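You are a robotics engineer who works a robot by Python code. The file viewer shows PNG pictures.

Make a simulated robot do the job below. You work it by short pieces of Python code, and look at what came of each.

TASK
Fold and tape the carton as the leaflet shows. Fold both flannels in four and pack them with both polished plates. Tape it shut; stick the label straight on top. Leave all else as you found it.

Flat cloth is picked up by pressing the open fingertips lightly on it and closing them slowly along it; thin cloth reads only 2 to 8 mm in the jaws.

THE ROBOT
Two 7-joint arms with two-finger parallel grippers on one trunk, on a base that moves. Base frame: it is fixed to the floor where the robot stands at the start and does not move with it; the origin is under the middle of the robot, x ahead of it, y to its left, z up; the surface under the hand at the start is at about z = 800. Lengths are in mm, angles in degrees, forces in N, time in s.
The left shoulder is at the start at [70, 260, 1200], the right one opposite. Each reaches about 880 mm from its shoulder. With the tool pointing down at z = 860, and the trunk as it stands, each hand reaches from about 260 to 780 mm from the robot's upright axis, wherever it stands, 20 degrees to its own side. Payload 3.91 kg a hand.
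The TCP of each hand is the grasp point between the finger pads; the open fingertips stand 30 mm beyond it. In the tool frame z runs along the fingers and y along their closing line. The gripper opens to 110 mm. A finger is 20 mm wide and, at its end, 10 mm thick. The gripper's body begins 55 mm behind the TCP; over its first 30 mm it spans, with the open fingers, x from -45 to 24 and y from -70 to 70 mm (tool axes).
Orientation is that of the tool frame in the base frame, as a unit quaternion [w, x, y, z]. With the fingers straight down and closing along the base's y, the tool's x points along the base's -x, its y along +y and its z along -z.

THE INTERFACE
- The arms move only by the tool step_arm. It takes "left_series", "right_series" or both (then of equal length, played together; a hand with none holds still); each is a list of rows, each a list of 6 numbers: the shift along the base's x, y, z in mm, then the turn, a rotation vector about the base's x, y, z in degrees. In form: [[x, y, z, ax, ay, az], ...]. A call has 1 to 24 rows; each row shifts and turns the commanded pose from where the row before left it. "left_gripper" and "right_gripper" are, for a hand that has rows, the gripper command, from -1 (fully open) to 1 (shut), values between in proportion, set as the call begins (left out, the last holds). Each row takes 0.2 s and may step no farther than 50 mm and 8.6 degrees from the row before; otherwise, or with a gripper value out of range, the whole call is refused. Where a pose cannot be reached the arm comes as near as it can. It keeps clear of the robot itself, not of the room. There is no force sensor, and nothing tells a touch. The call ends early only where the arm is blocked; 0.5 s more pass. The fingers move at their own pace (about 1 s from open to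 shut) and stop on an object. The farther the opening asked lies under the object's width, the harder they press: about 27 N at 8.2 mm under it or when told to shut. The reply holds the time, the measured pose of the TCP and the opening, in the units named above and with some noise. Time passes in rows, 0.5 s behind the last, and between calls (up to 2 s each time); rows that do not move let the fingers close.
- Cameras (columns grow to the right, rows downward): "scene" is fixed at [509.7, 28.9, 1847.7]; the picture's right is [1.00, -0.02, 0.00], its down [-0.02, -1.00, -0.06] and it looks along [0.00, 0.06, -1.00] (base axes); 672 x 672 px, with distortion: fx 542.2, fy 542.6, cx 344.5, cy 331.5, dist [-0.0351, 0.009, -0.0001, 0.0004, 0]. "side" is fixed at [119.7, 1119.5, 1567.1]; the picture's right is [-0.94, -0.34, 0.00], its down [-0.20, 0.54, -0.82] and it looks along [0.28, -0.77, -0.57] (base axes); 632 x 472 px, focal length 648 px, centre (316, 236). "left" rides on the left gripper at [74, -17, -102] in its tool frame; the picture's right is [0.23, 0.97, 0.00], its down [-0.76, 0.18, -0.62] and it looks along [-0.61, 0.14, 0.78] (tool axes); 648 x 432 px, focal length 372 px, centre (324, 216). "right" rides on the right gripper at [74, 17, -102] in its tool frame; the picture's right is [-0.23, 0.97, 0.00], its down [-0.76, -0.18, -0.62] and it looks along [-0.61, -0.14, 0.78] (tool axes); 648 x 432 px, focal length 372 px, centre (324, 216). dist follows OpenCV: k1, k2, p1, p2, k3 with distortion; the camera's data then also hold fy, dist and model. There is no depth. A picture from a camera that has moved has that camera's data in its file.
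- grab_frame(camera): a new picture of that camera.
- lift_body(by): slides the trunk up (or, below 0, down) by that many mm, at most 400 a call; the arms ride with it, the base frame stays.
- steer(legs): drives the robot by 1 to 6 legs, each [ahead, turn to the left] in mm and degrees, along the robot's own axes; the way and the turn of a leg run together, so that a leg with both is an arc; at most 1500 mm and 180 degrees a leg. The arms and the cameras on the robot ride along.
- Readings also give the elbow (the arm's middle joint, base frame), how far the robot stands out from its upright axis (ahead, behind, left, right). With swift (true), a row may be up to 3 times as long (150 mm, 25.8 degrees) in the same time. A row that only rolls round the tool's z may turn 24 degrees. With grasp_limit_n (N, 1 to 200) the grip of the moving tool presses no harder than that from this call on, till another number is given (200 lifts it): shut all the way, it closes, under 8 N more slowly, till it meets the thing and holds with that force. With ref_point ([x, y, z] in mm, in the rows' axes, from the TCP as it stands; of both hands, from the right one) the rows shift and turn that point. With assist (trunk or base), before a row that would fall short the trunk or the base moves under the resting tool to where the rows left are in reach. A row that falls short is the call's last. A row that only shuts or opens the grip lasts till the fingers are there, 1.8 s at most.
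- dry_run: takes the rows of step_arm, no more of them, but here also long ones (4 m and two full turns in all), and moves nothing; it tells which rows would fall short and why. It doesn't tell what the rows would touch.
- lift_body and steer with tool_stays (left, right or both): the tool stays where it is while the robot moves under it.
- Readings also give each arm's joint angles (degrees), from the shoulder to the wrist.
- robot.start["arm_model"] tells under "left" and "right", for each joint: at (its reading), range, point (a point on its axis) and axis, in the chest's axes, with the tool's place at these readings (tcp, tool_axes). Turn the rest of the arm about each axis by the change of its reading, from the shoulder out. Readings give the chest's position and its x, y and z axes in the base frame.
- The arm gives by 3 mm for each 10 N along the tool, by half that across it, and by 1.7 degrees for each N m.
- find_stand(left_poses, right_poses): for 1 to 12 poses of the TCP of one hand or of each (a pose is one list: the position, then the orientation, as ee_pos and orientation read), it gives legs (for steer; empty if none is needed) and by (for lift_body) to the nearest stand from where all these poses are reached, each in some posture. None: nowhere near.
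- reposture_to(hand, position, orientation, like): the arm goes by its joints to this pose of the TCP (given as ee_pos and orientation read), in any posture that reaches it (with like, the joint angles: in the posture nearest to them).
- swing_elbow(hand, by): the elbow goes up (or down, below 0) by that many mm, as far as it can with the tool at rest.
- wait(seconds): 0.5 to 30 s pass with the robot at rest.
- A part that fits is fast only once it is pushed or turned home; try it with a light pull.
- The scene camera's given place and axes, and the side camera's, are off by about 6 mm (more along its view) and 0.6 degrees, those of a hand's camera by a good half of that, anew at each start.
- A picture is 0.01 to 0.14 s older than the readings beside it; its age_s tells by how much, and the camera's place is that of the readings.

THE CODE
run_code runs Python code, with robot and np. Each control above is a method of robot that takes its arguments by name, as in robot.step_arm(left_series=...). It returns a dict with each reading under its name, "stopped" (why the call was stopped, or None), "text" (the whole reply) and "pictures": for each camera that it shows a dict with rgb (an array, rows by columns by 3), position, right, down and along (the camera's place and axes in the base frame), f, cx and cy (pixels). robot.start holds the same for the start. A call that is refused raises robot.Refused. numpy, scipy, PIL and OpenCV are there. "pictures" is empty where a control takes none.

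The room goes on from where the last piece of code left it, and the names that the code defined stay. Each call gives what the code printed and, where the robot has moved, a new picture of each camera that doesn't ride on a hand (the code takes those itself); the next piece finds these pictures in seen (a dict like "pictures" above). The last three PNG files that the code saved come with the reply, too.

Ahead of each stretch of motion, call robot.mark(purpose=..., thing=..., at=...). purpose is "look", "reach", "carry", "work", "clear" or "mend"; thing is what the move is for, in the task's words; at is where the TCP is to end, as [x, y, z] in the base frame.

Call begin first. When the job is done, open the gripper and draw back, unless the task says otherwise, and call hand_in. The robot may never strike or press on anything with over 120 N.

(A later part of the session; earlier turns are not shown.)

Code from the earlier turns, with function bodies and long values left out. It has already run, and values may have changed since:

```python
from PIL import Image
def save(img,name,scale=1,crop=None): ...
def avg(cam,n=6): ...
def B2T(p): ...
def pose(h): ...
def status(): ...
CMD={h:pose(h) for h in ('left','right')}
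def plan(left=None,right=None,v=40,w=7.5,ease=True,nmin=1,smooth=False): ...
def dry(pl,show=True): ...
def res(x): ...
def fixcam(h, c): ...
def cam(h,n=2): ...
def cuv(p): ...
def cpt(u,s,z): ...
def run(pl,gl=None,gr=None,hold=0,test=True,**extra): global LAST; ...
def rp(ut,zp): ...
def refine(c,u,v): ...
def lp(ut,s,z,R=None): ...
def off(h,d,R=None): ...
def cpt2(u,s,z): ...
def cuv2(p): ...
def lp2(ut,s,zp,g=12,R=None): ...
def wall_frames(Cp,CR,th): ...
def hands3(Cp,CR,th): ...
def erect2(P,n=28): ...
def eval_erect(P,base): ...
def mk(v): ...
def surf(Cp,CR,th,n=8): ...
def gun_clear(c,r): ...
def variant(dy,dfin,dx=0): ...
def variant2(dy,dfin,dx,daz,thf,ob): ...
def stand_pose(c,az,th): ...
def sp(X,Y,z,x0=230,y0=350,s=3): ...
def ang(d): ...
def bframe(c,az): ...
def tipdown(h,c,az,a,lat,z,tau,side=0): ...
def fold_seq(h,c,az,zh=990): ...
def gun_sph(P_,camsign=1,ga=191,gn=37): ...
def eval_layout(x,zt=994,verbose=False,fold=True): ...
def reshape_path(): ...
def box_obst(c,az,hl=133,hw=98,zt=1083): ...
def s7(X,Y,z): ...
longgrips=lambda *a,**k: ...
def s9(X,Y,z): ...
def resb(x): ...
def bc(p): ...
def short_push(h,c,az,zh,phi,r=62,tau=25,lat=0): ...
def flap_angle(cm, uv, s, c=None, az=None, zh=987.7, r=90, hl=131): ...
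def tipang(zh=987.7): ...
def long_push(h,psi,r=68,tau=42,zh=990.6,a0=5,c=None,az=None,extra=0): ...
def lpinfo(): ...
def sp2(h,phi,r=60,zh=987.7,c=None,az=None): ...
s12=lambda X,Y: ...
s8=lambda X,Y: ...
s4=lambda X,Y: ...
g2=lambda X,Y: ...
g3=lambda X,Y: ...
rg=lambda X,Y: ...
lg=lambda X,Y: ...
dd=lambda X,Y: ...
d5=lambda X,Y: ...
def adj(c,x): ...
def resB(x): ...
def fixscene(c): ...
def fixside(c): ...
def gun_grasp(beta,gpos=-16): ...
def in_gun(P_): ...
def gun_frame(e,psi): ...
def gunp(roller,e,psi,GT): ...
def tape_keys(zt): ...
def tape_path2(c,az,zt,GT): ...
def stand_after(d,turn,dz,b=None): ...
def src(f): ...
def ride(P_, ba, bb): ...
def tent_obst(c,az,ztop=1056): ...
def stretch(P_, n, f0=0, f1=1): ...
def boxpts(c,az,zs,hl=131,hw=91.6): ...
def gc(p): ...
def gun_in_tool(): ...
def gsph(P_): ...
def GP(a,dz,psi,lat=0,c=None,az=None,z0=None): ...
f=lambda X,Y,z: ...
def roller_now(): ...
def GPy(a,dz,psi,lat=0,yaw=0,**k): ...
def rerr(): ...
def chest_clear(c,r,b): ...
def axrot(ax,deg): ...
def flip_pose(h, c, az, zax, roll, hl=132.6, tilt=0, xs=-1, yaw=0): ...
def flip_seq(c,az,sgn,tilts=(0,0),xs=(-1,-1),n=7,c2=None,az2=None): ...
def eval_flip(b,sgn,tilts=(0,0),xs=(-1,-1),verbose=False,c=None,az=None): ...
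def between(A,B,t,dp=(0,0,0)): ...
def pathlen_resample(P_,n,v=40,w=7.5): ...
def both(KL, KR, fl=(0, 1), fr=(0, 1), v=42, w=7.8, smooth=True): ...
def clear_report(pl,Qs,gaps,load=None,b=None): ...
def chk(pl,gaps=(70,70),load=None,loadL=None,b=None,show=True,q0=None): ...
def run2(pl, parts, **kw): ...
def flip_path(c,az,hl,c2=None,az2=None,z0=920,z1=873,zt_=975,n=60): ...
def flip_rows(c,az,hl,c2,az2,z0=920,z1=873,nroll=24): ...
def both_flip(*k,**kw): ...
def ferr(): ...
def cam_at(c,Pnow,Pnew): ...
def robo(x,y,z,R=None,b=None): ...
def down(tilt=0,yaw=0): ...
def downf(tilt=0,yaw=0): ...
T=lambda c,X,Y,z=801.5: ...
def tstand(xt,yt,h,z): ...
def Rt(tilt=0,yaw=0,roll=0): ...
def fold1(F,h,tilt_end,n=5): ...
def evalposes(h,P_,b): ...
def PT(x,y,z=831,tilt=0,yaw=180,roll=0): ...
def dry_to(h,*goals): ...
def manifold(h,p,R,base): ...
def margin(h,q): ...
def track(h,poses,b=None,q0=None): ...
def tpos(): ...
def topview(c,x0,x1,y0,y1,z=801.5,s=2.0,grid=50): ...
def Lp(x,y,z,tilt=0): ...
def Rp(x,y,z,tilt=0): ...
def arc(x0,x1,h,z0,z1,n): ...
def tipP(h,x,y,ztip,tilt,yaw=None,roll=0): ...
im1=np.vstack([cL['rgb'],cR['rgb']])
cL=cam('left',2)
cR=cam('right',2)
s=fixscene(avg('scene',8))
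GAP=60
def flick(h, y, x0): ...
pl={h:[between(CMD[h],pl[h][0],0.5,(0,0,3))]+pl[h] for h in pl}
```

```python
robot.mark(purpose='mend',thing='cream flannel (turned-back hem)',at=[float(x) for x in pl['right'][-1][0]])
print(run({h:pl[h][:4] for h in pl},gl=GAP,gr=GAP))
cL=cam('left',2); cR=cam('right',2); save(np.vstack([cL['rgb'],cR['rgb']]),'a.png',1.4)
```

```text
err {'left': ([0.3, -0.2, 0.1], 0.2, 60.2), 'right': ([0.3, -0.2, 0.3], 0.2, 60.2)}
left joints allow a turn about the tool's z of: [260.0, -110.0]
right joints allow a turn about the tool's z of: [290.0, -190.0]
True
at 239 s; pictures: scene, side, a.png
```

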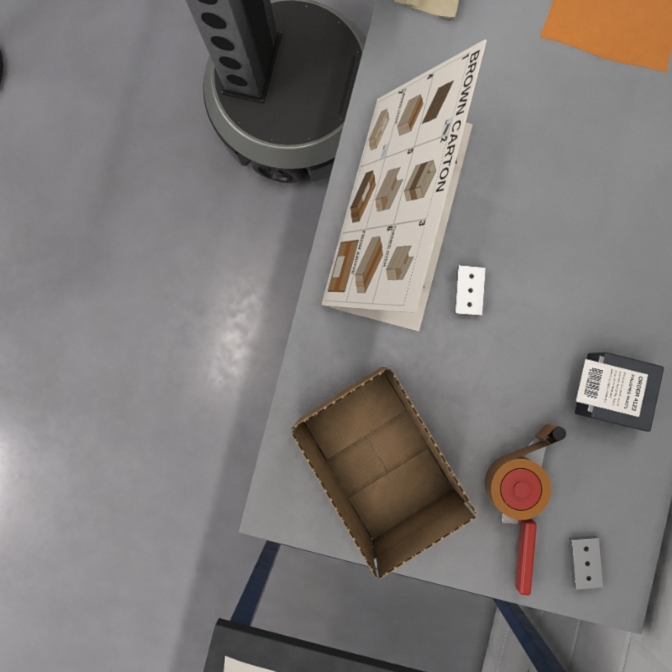

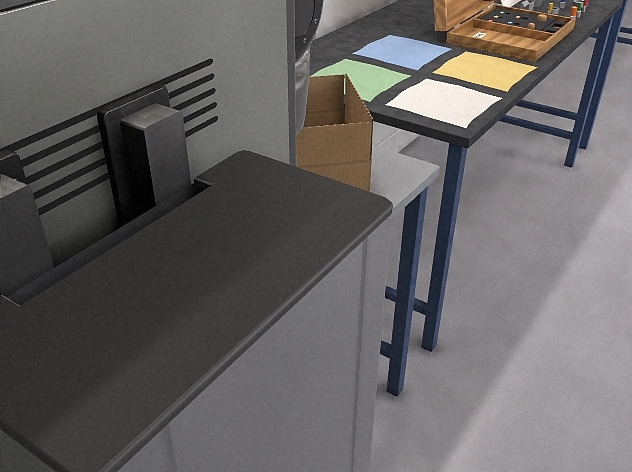

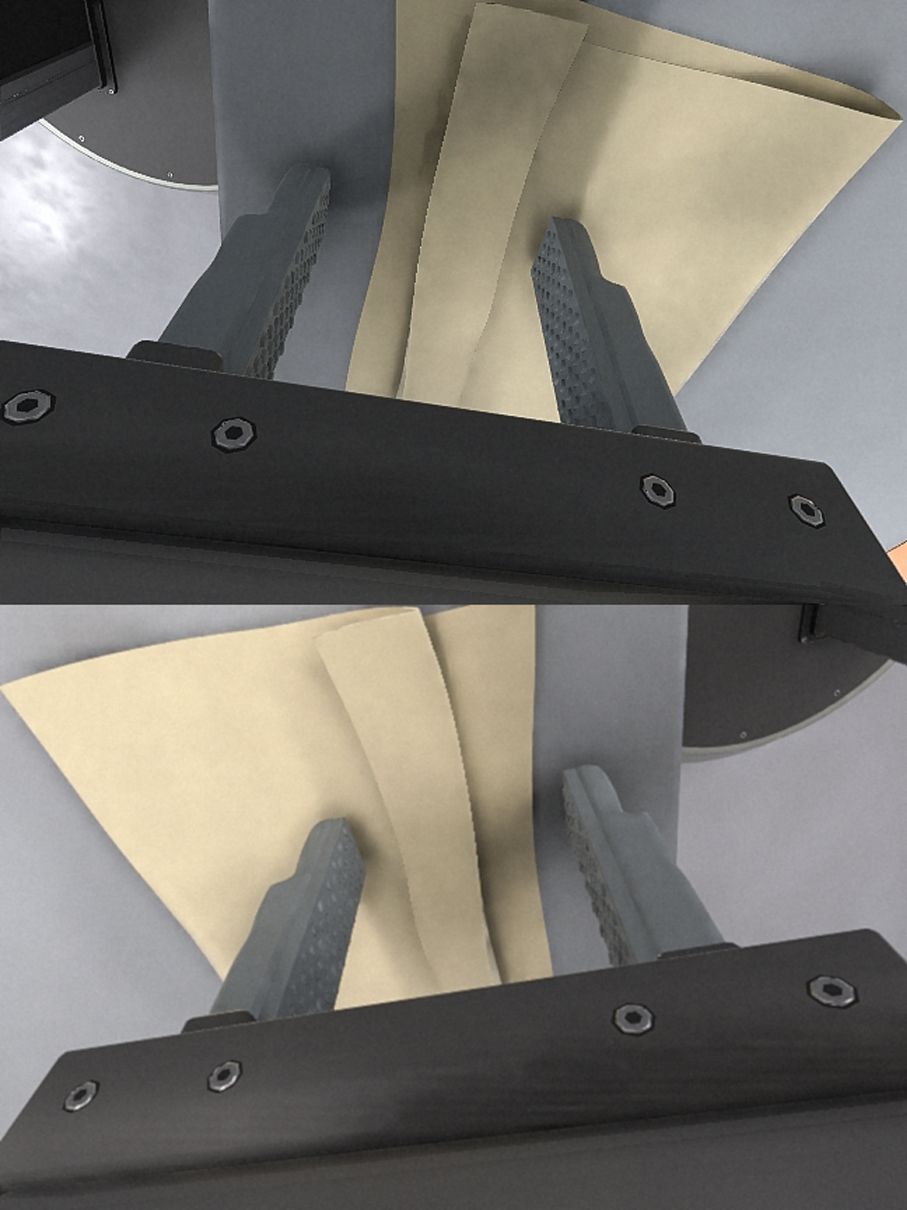

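```python
XL,XR=455,456
run({'left':[tipP('left',XL+7-30,1080,802.0,0)],'right':[tipP('right',XR+7-30,938,802.0,0)]},test=False)
zc={h:pose(h)[0][2]-30 for h in CMD}; print(zc)
cL=cam('left',2); cR=cam('right',2); save(np.hstack([cL['rgb'][60:260,260:480],cR['rgb'][60:260,170:390]]),'a.png',2.3)
```

```text
err {'left': ([0.2, -0.2, 0.9], 0.2, 60.2), 'right': ([-0.3, 0.3, 0.2], 0.2, 60.2)}
left joints allow a turn about the tool's z of: [260.0, -110.0]
right joints allow a turn about the tool's z of: [290.0, -190.0]
{'left': np.float64(802.9), 'right': np.float64(802.2)}
at 239 s; pictures: scene, side, a.png
```

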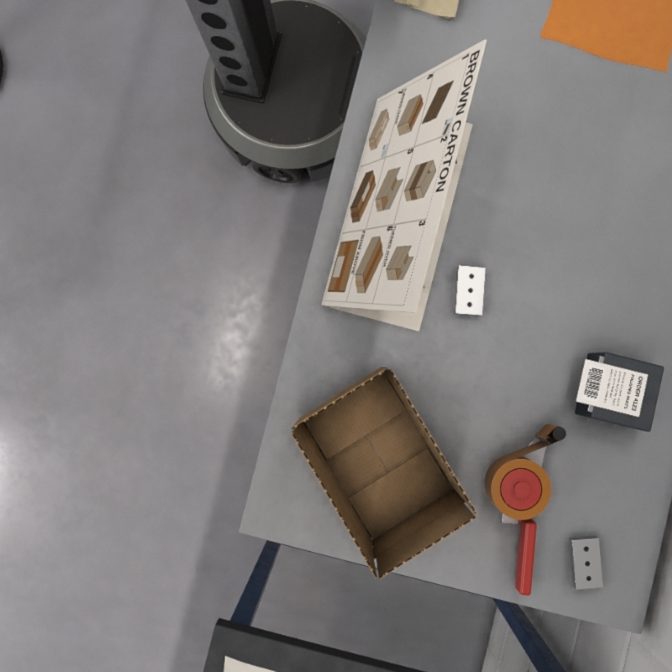

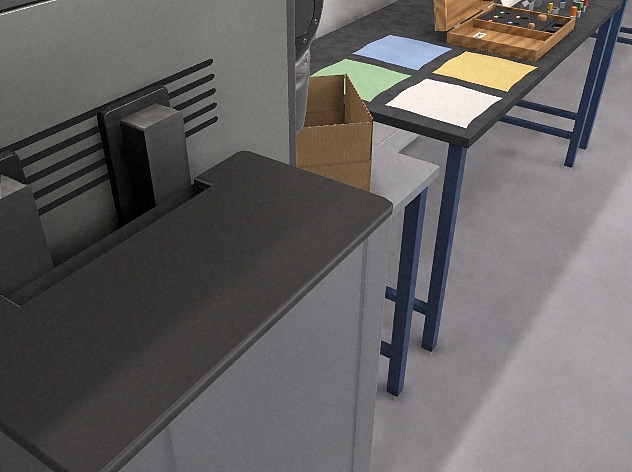

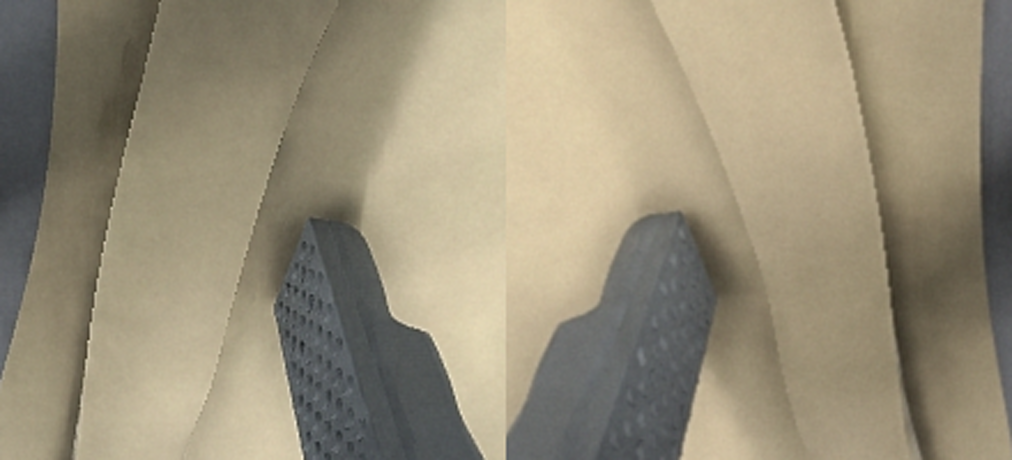

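```python
def flick2(h,y,x0,z0): return [tipP(h,x0+dx-30,y,z0+dz,0) for dx,dz in [(7,0),(1,0),(-4,0),(-7,2.5),(-11,7),(-19,13),(-32,16),(-46,19)]]
pl={'left':flick2('left',1080,XL,803.05),'right':flick2('right',938,XR,802.35)}
print(run(pl))
cL=cam('left',2); cR=cam('right',2); save(np.vstack([cL['rgb'],cR['rgb']]),'a.png',1.4)
```

```text
err {'left': ([0.6, 0.6, -0.0], 0.2, 60.2), 'right': ([0.3, 0.3, 0.4], 0.2, 60.2)}
left joints allow a turn about the tool's z of: [270.0, -90.0]
right joints allow a turn about the tool's z of: [260.0, -30.0]
True
at 242 s; pictures: scene, side, a.png
```

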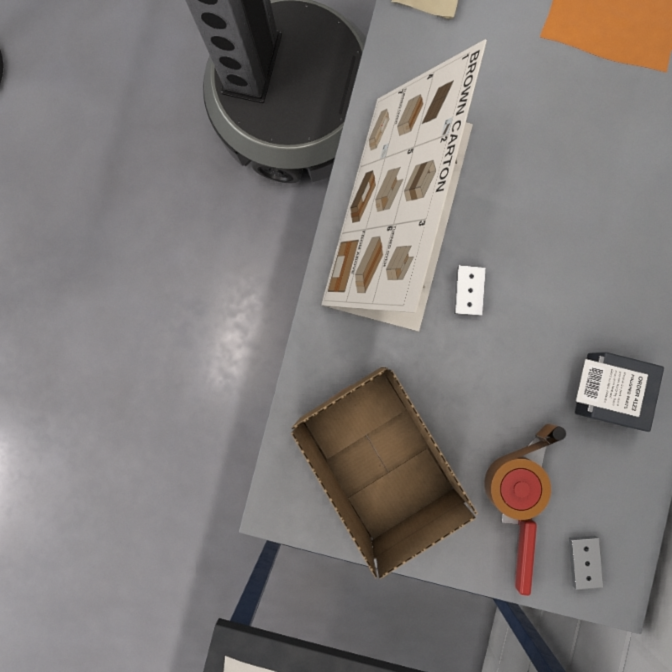

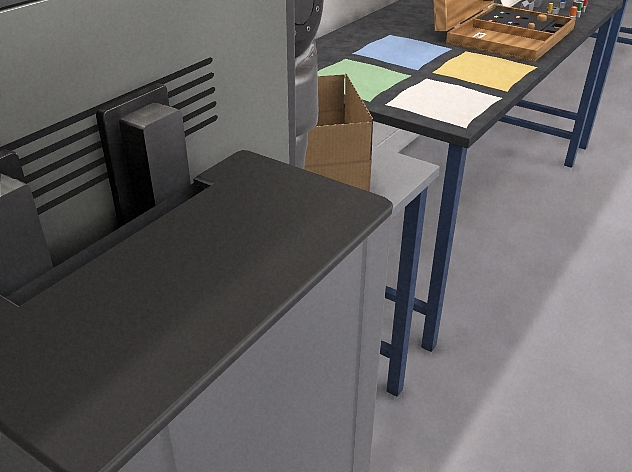

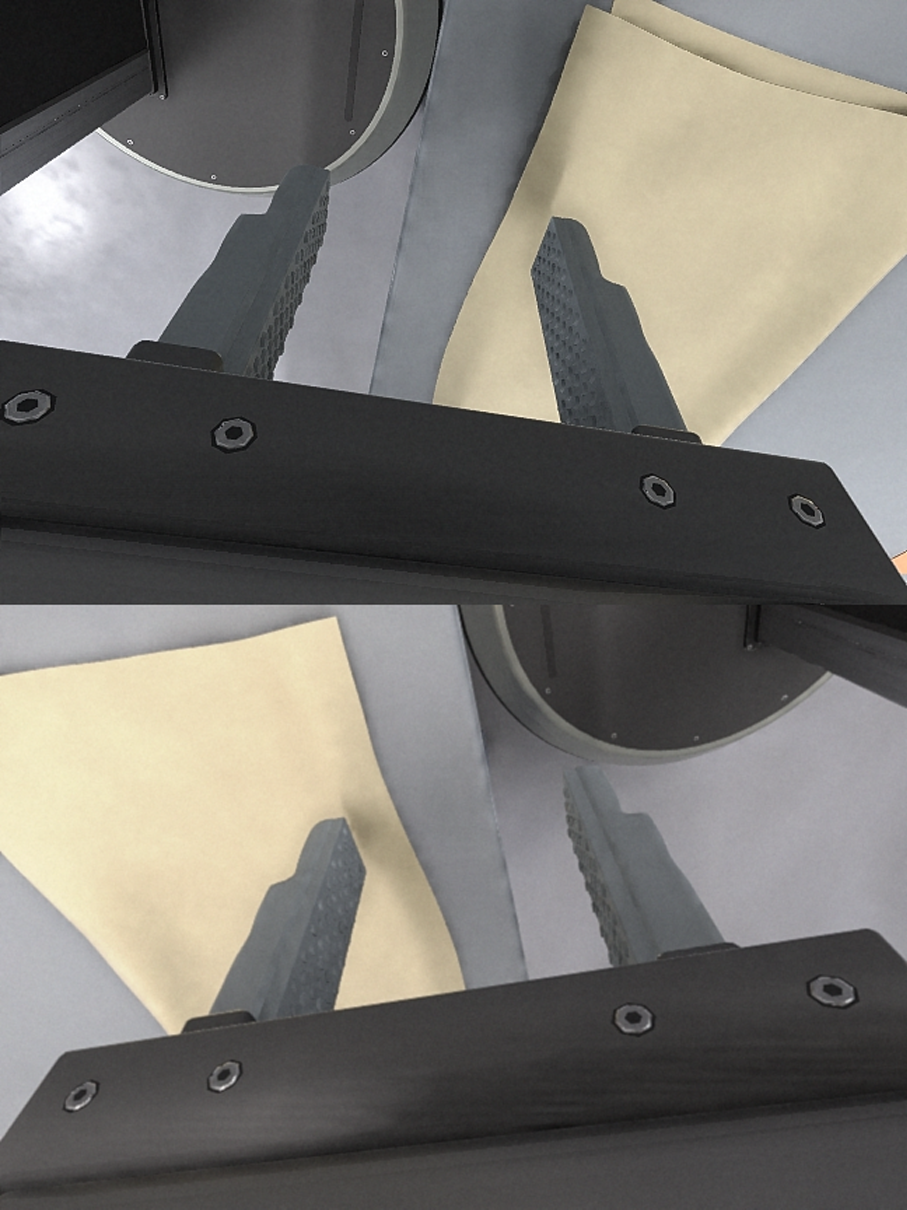

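```python
save(np.hstack([topview(cL,380,620,1000,1180,s=2.6,grid=20),topview(cR,380,620,840,1020,s=2.6,grid=20)]),'a.png')
TL=24; G2=44; dzc=(G2/2+10)*np.sin(np.radians(TL)); dxc=(G2/2+8)*np.cos(np.radians(TL))
def dragP(h,x,y,dz): return tipP(h,x+dxc,y,801.3+dzc+dz,TL)
KL=[tipP('left',480,1088,858,6),tipP('left',690,1100,850,20),dragP('left',728,1105,12)]
KR=[tipP('right',480,928,858,6),tipP('right',690,908,850,20),dragP('right',724,903,12)]
pl=both(KL,KR,v=45)
for h,x,y in (('left',728,1105),('right',724,903)): pl[h]+=[dragP(h,x,y,3),dragP(h,x,y,-1.3)]
pl2={h:[dragP(h,x-150*s,y-38*s,-1.3) for s in (0.05,0.16,0.32,0.5,0.68,0.84,0.95,1)] for h,x,y in (('left',728,1105),('right',724,903))}
pl3={h:[dragP(h,x-150,y-38,6),tipP(h,650,y2,826,10),tipP(h,686,y2,815,0),tipP(h,688,y2,800,0)] for h,x,y,y2 in (('left',728,1105,1082),('right',724,903,858))}
allp={h:pl[h]+pl2[h]+pl3[h] for h in pl}; Qs=chk(allp,(44,44)); dry(pl); dry(allp); print(Qs['right'][::2].round().astype(int))
```

```text
n 24 {'pair': (35, 0), 'Ltable': (-4, 23), 'Rtable': (-4, 23), 'Rleaflet': (31, 21)} {'left': (2, [60, -14, -145, 14, -43, 30, 56]), 'right': (2, [45, -2, -33, 26, -44, -59, -24])}
every row is in reach
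every row is in reach
[[  -6   -7  -22   98  -66 -100   -3]
 [   2   -8  -19   96  -61 -100  -10]
 [  16    0  -28   85  -58  -88   -4]
 [  30    5  -42   71  -46  -73   -4]
 [  41    4  -54   51  -31  -56  -11]
 [  42    1  -58   43  -25  -49  -14]
 [  41    2  -58   45  -24  -50  -14]
 [  36    8  -58   60  -26  -56  -10]
 [  30   14  -59   74  -27  -63   -6]
 [  26   18  -61   83  -26  -66   -4]
 [  25   19  -60   86  -27  -68   -4]
 [  43   -1  -31   32  -50  -63  -19]]
at 242 s; pictures: scene, side, a.png
```

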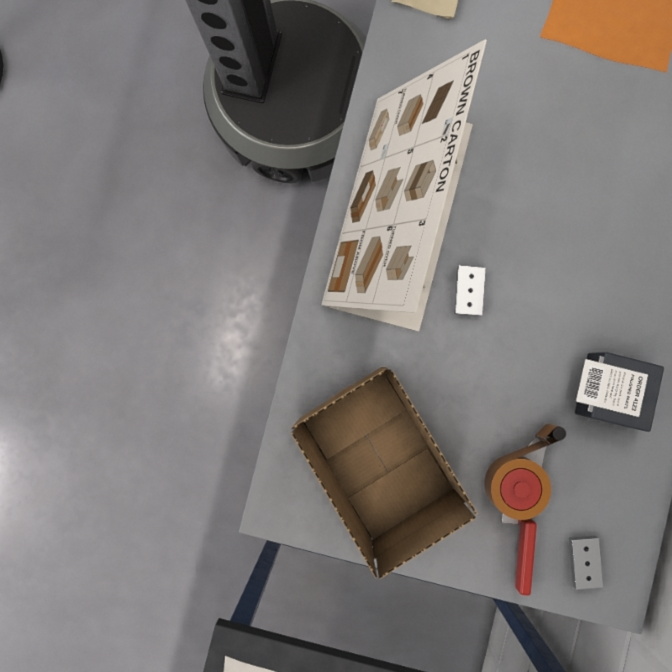

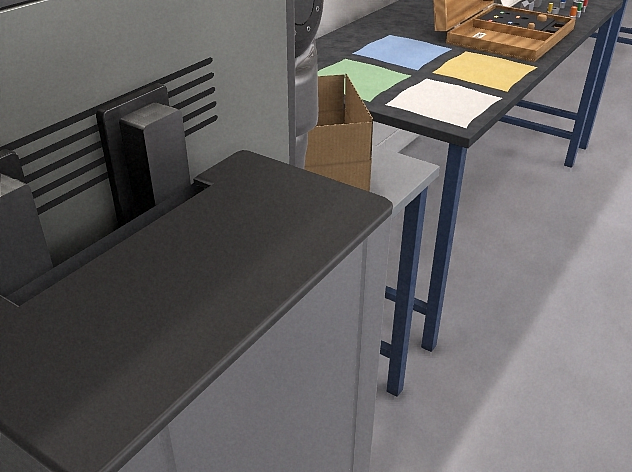

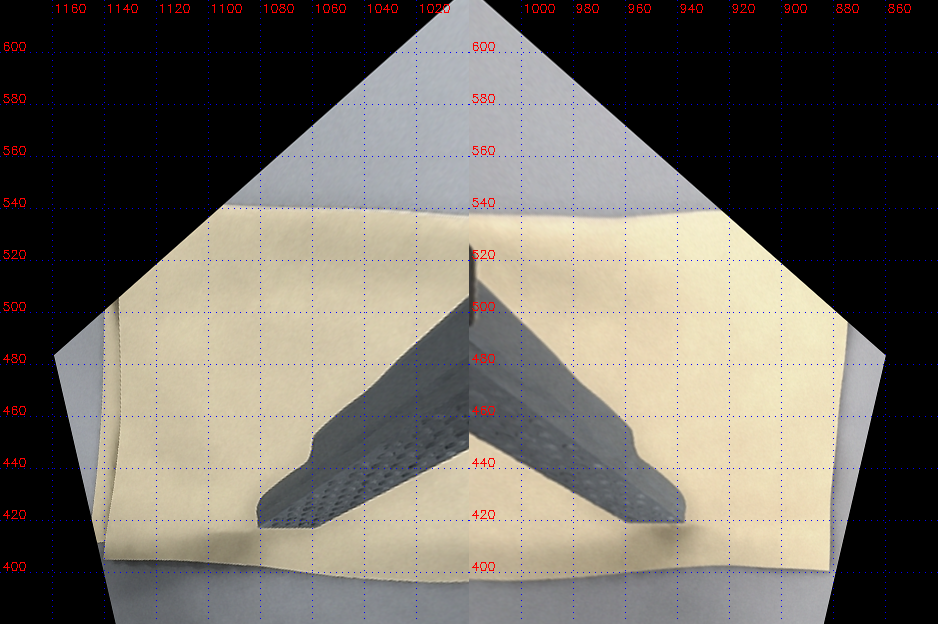

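```python
pl2={h:[dragP(h,x-150*s,y-22*s,-1.3) for s in (0.05,0.16,0.32,0.5,0.68,0.84,0.95,1)] for h,x,y in (('left',728,1105),('right',724,903))}
pl3={h:[dragP(h,x-150,y-22,6),tipP(h,650,y2,826,10),tipP(h,686,y2,815,0),tipP(h,688,y2,800,0)] for h,x,y,y2 in (('left',728,1105,1092),('right',724,903,880))}
allp={h:pl[h]+pl2[h]+pl3[h] for h in pl}; Qs=chk(allp,(44,44))
robot.mark(purpose='reach',thing='orange flannel',at=[float(x) for x in pl['right'][-1][0]])
print(run(pl,gl=44,gr=44)); status(); ferr()
cL=cam('left',2); cR=cam('right',2); save(np.vstack([cL['rgb'],cR['rgb']]),'b.png',1.2)
Qs=chk({h:pl2[h]+pl3[h] for h in pl},(44,44))
```

```text
n 24 {'pair': (35, 0), 'Ltable': (-4, 23), 'Rtable': (-4, 23), 'Rleaflet': (51, 21)} {'left': (7, [60, -13, -140, 14, -46, 27, 51]), 'right': (2, [45, -5, -33, 23, -40, -59, -27])}
err {'left': ([0.7, 0.0, 2.0], 0.2, 44.1), 'right': ([0.9, -0.0, 1.4], 0.3, 44.3)}
left joints allow a turn about the tool's z of: [240.0, -260.0]
right joints allow a turn about the tool's z of: [100.0, -240.0]
True
left [1001.5  878.5  842.4] z [0.39, -0.11, -0.91] x [0.26, 0.97, -0.0] gap 44.1 q [60, 5, -109, 43, -35, -21, 36]
right [946.2 684.2 841.8] z [0.39, -0.11, -0.91] x [-0.26, -0.97, 0.0] gap 44.3 q [40, 0, -52, 42, -20, -51, -23]
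base [351.3, 915.2, -14.3, 1423.2] t 244.9
left tool d [ 0.2  1.4 -1.5] rot [-0.1 -0.2 -0.1]
right tool d [-0.2 -1.3 -0.9] rot [0.1 0.2 0.2]
n 12 {'Ltable': (-4, 11), 'Rtable': (-4, 11), 'Rleaflet': (57, 9)} {'left': (7, [60, -13, -140, 14, -46, 27, 51]), 'right': (18, [42, -5, -27, 28, -35, -64, -34])}
at 245 s; pictures: scene, side, b.png
```

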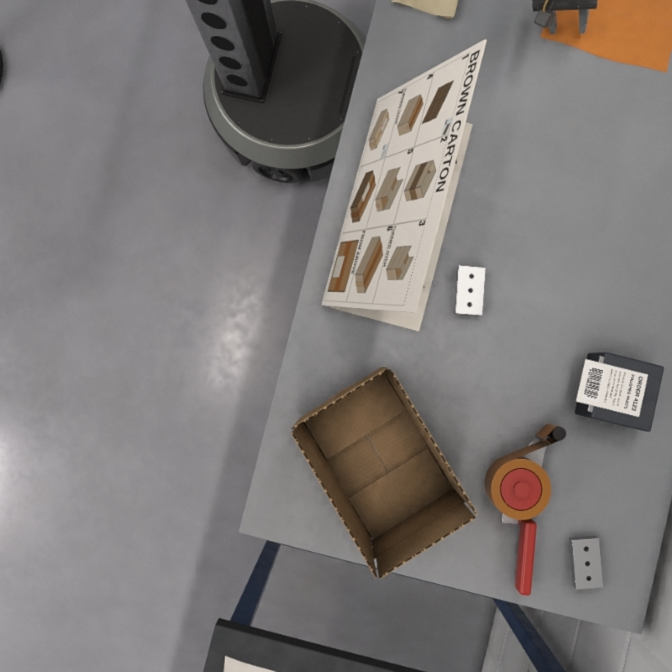

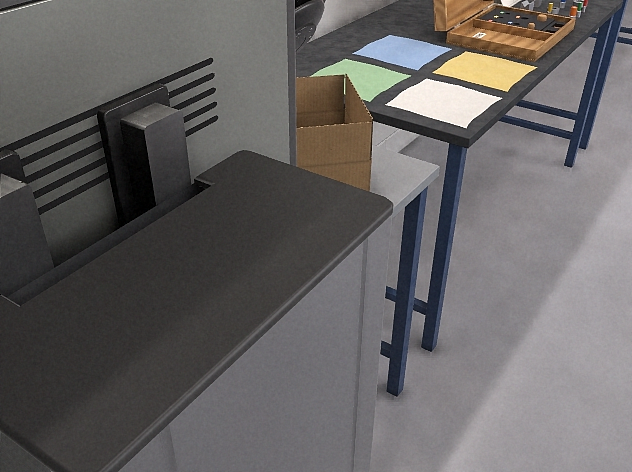

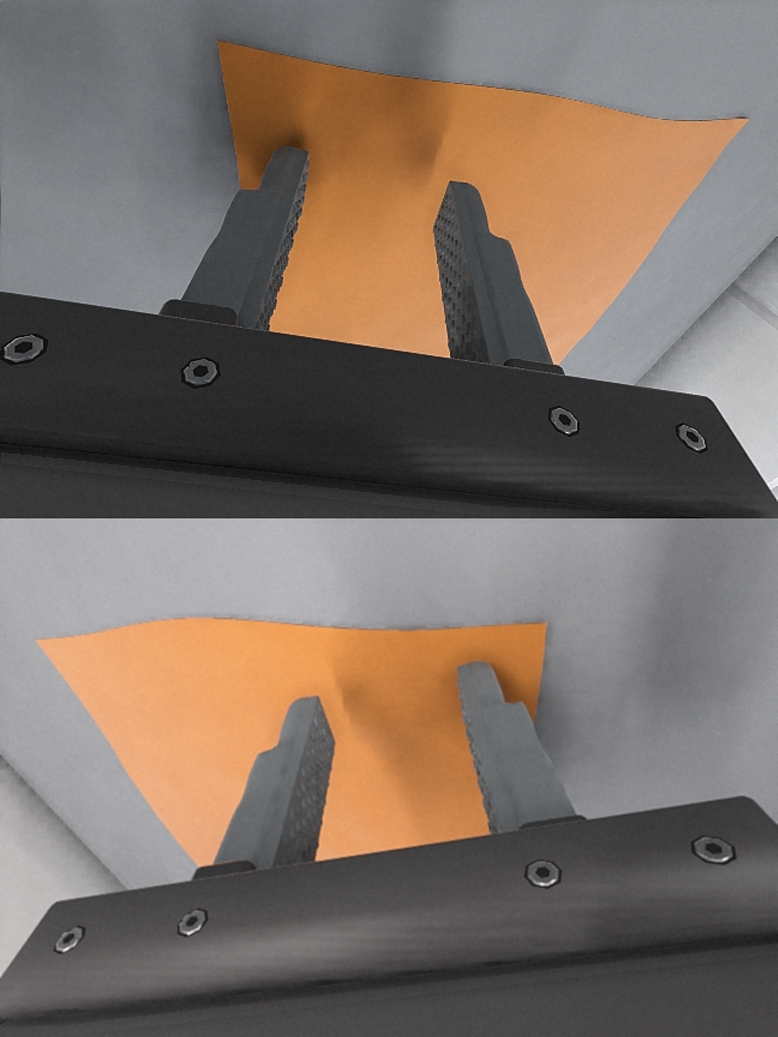

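```python
robot.mark(purpose='work',thing='orange flannel (draw it nearer)',at=[float(x) for x in pl2['right'][-1][0]])
pl={h:pl2[h]+[pl3[h][0],between(pl3[h][0],pl3[h][1],0.5,(0,0,6)),pl3[h][1],between(pl3[h][1],pl3[h][2],0.6,(0,0,4)),tipP(h,686,1092 if h=='left' else 880,820,0)] for h in pl2}
print(run(pl)); status()
cL=cam('left',2); cR=cam('right',2); save(np.vstack([cL['rgb'],cR['rgb']]),'b.png',1.2)
save(np.hstack([topview(cL,520,850,980,1160,s=2.4,grid=20),topview(cR,520,850,820,1000,s=2.4,grid=20)]),'a.png')
```

```text
err {'left': ([-0.5, 0.4, 1.1], 0.4, 44.3), 'right': ([0.2, 0.7, 0.4], 0.1, 44.3)}
left joints allow a turn about the tool's z of: [240.0, -270.0]
right joints allow a turn about the tool's z of: [130.0, -170.0]
True
left [941.7 880.9 851.1] z [0.0, -0.01, -1.0] x [0.26, 0.97, -0.01] gap 44.3 q [61, -5, -105, 23, -59, -1, 31]
right [888.2 676.3 850.4] z [0.0, -0.0, -1.0] x [-0.26, -0.97, 0.0] gap 44.3 q [40, -4, -23, 38, -40, -72, -31]
base [351.4, 914.7, -14.3, 1423.4] t 248.0
at 248 s; pictures: scene, side, b.png, a.png
```

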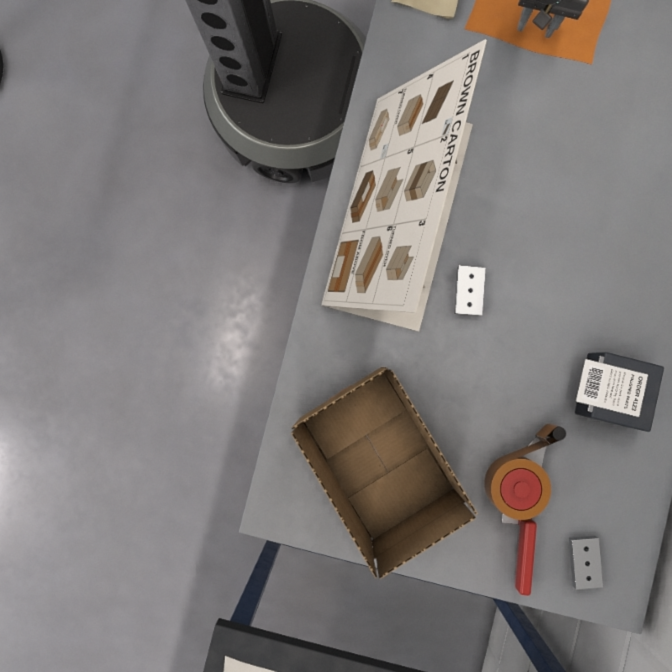

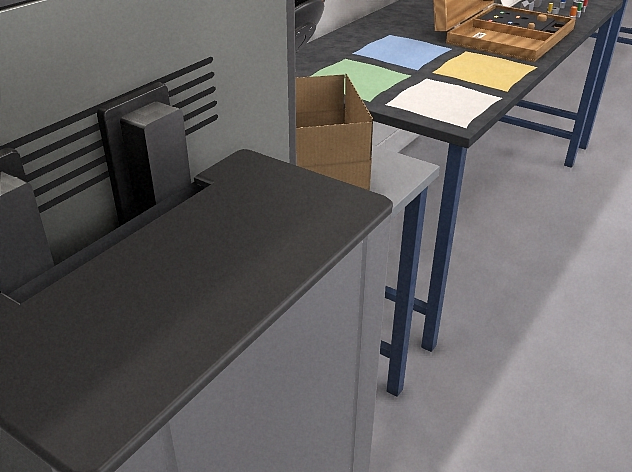

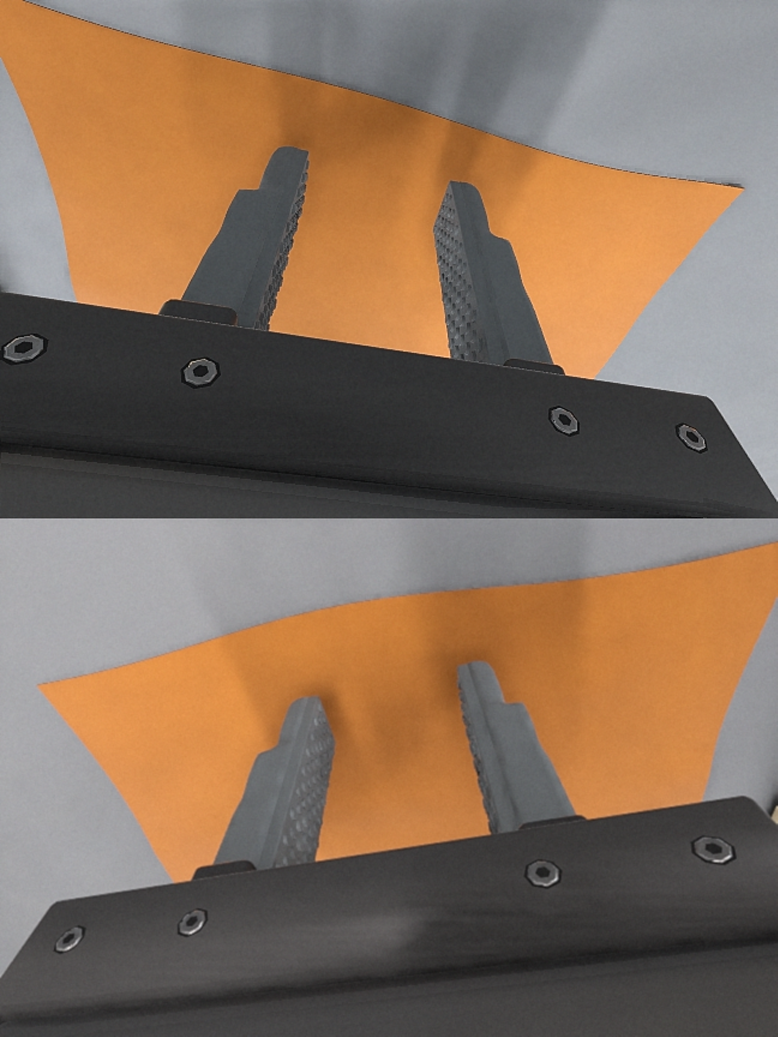

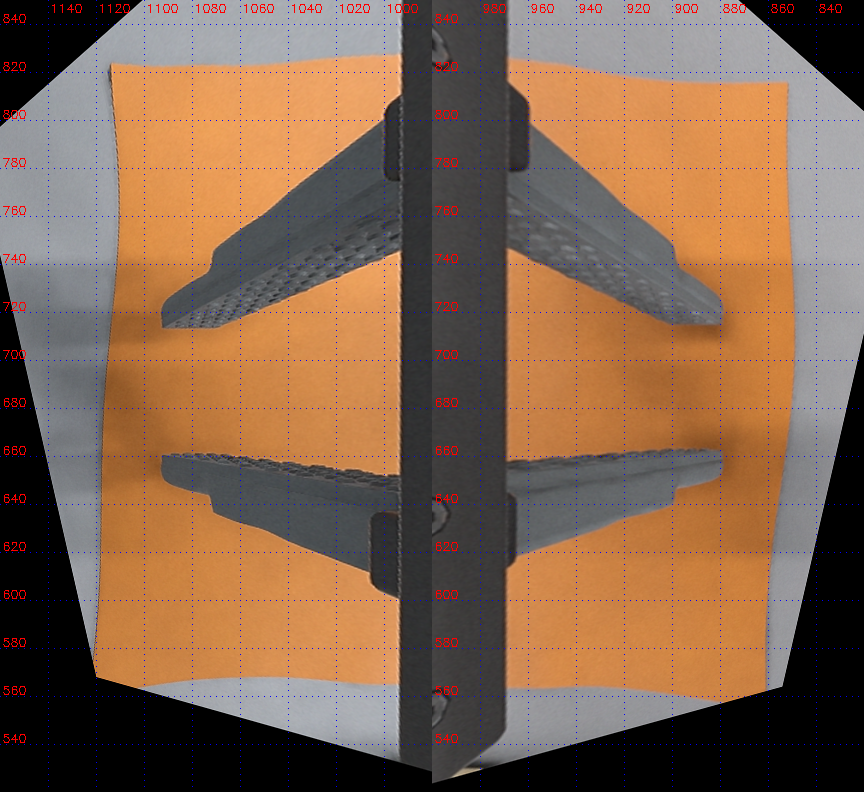

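```python
status(); print(tpos())
cl=avg('left',3); cr=avg('right',3); sd=avg('side',3)
a=topview(cl,380,880,780,1220,s=1.5); b_=topview(cr,380,880,780,1220,s=1.5)
Image.fromarray(np.hstack([a,b_])).save('t.png')
Image.fromarray(np.hstack([cl['rgb'],cr['rgb']])).save('h.png')
save(sd,'s.png',1.5)
```

```text
left [941.7 880.9 851.1] z [0.0, -0.01, -1.0] x [0.26, 0.97, -0.01] gap 44.3 q [61, -5, -105, 23, -59, -1, 31]
right [888.2 676.3 850.4] z [0.0, -0.0, -1.0] x [-0.26, -0.97, 0.0] gap 44.3 q [40, -4, -23, 38, -40, -72, -31]
base [351.4, 914.7, -14.3, 1423.4] t 248.0
([106.1, 974.1], np.float64(0.5), 1423.4)
at 248 s; pictures: t.png, h.png, s.png
```

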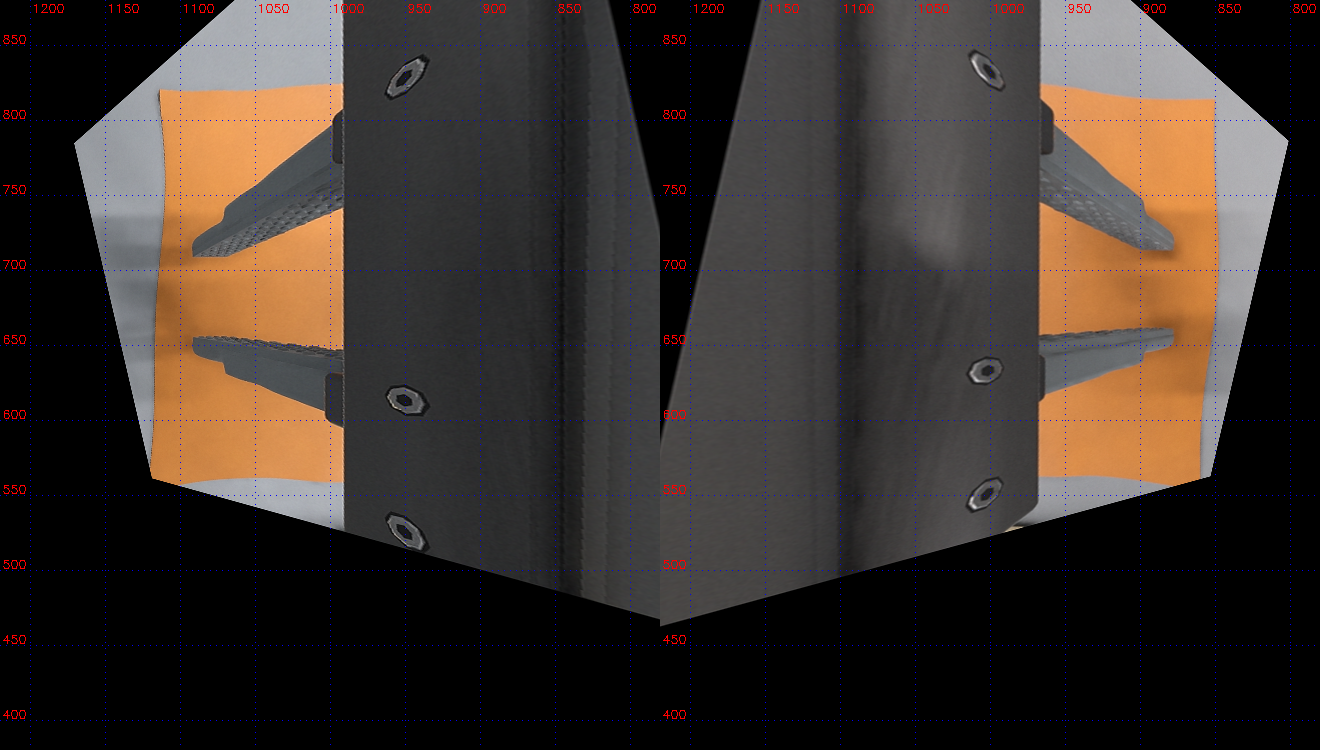

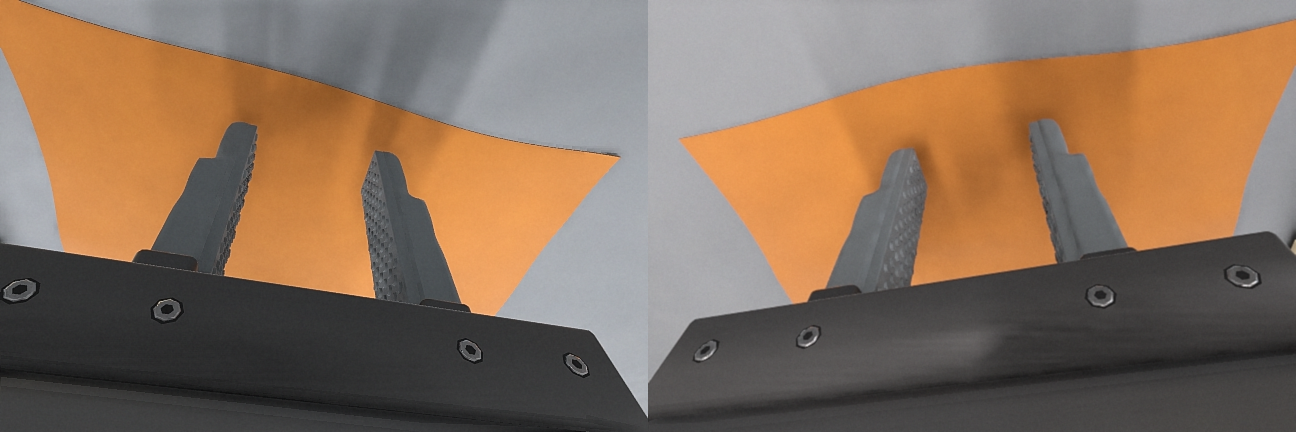

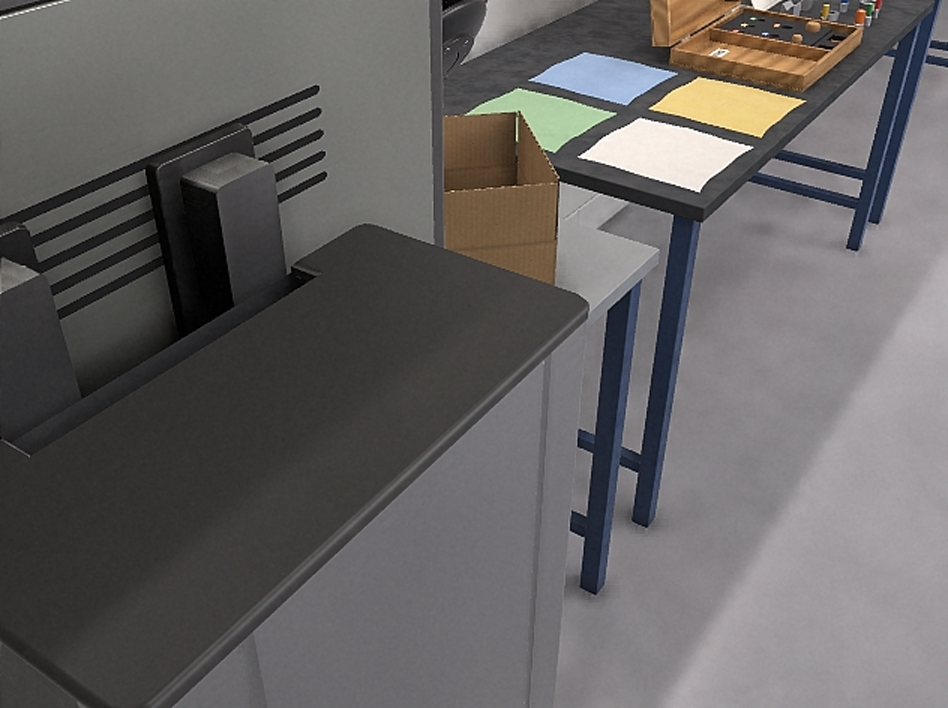

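```python
def drape(h,y,x0):
    K=[(x0,801,0),(x0+2,830,0),(x0+12,880,0),(x0+28,925,3),(x0+36,940,6)]
    K2=[(716,930,9),(698,912,13),(668,885,18),(636,857,23),(608,831,28),(592,817,31),(584,812,32)]
    return [tipP(h,x,y,z,t) for x,z,t in K[1:]],[tipP(h,x,y,z,t) for x,z,t in K2]
uL,dL=drape('left',1092,690);uR,dR=drape('right',880,687)
p0=plan(left=tipP('left',690,1092,799.8,0),right=tipP('right',687,880,799.4,0),v=10)
chk(p0); dry(p0)
pl=plan(left=uL+dL,right=uR+dR,v=20,smooth=True); chk(pl,gaps=(3,3)); dry(pl)
```

```text
n 4 {'Ltable': (-4, 3), 'Rtable': (-5, 3)} {'left': (4, [60, -13, -143, 15, -44, 29, 54]), 'right': (18, [42, -5, -26, 29, -34, -65, -35])}
every row is in reach
n 18 {'Ltable': (3, 17), 'Rtable': (3, 17), 'Rleaflet': (58, 10)} {'left': (14, [54, 18, -115, 88, -26, -60, 46]), 'right': (16, [30, 21, -83, 88, -1, -67, -5])}
every row is in reach
at 248 s; pictures: scene, side
```

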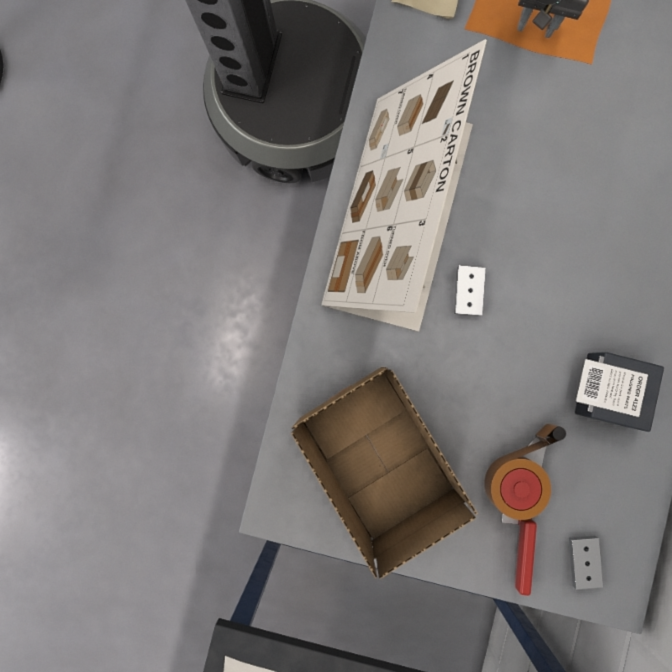

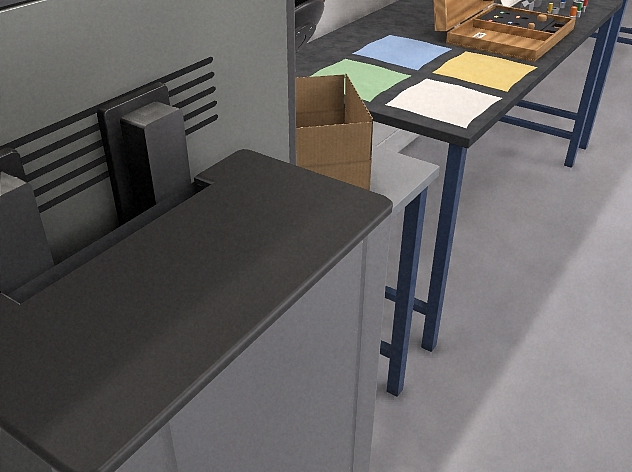

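```python
robot.mark(purpose='reach',thing='orange flannel',at=p0['left'][-1][0].round().tolist())
ok=run(p0)
print([B2T(pose(h)[0]+30*pose(h)[1][:,2]).round(1) for h in ('left','right')]); status()
```

```text
err {'left': ([0.0, 0.6, 2.2], 0.2, 44.3), 'right': ([-0.4, 0.8, 1.8], 0.2, 44.3)}
left joints allow a turn about the tool's z of: [230.0, -120.0]
right joints allow a turn about the tool's z of: [120.0, -150.0]
[array([ 690. , 1092.6,  802. ]), array([686.5, 880.6, 801.2])]
left [946.1 880.1 832. ] z [0.0, -0.0, -1.0] x [0.25, 0.97, 0.0] gap 44.3 q [60, -12, -140, 15, -46, 26, 52]
right [888.6 676.1 831.2] z [0.0, -0.0, -1.0] x [-0.26, -0.97, 0.0] gap 44.3 q [41, -5, -26, 30, -34, -66, -35]
base [350.5, 915.1, -14.3, 1423.7] t 249.4
at 249 s; pictures: scene, side
```

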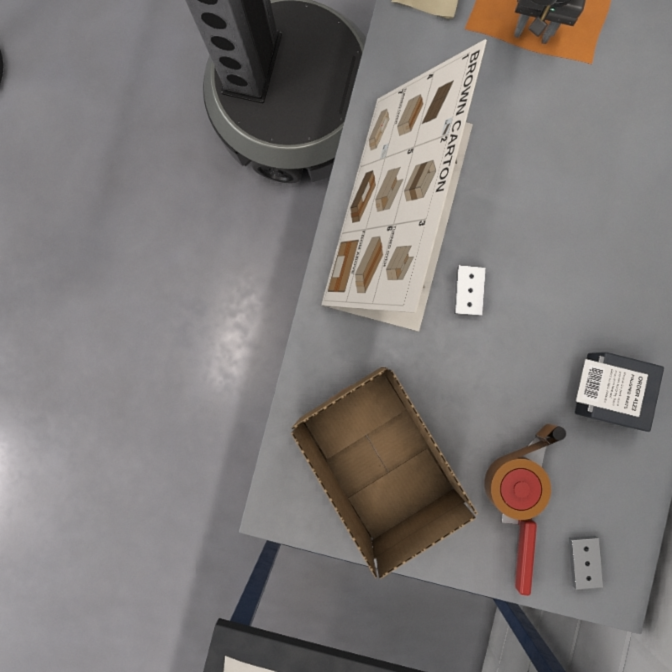

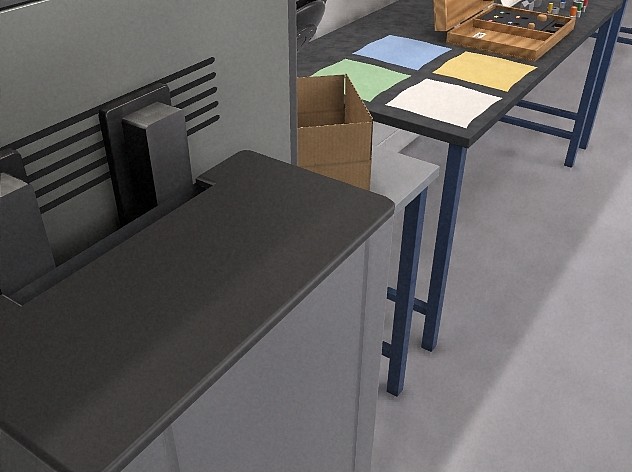

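```python
robot.mark(purpose='work',thing='orange flannel',at=CMD['left'][0].round().tolist())
run({h:[CMD[h]] for h in ('left','right')},gl=0,gr=0,test=False,grasp_limit_n=7)
def look2(x0=480,x1=880,y0=780,y1=1220,s=1.5,z=801.5):
    global cl,cr
    cl=cam('left',2); cr=cam('right',2)
    Image.fromarray(np.hstack([topview(cl,x0,x1,y0,y1,z=z,s=s),topview(cr,x0,x1,y0,y1,z=z,s=s)])).save('t.png')
    Image.fromarray(np.hstack([cl['rgb'],cr['rgb']])).save('h.png')
look2()
```

```text
err {'left': ([0.0, 0.1, 2.2], 0.6, 2.1), 'right': ([-0.4, 0.8, 1.7], 0.2, 2.1)}
left joints allow a turn about the tool's z of: [230.0, -120.0]
right joints allow a turn about the tool's z of: [120.0, -150.0]
at 253 s; pictures: scene, side, t.png, h.png
```

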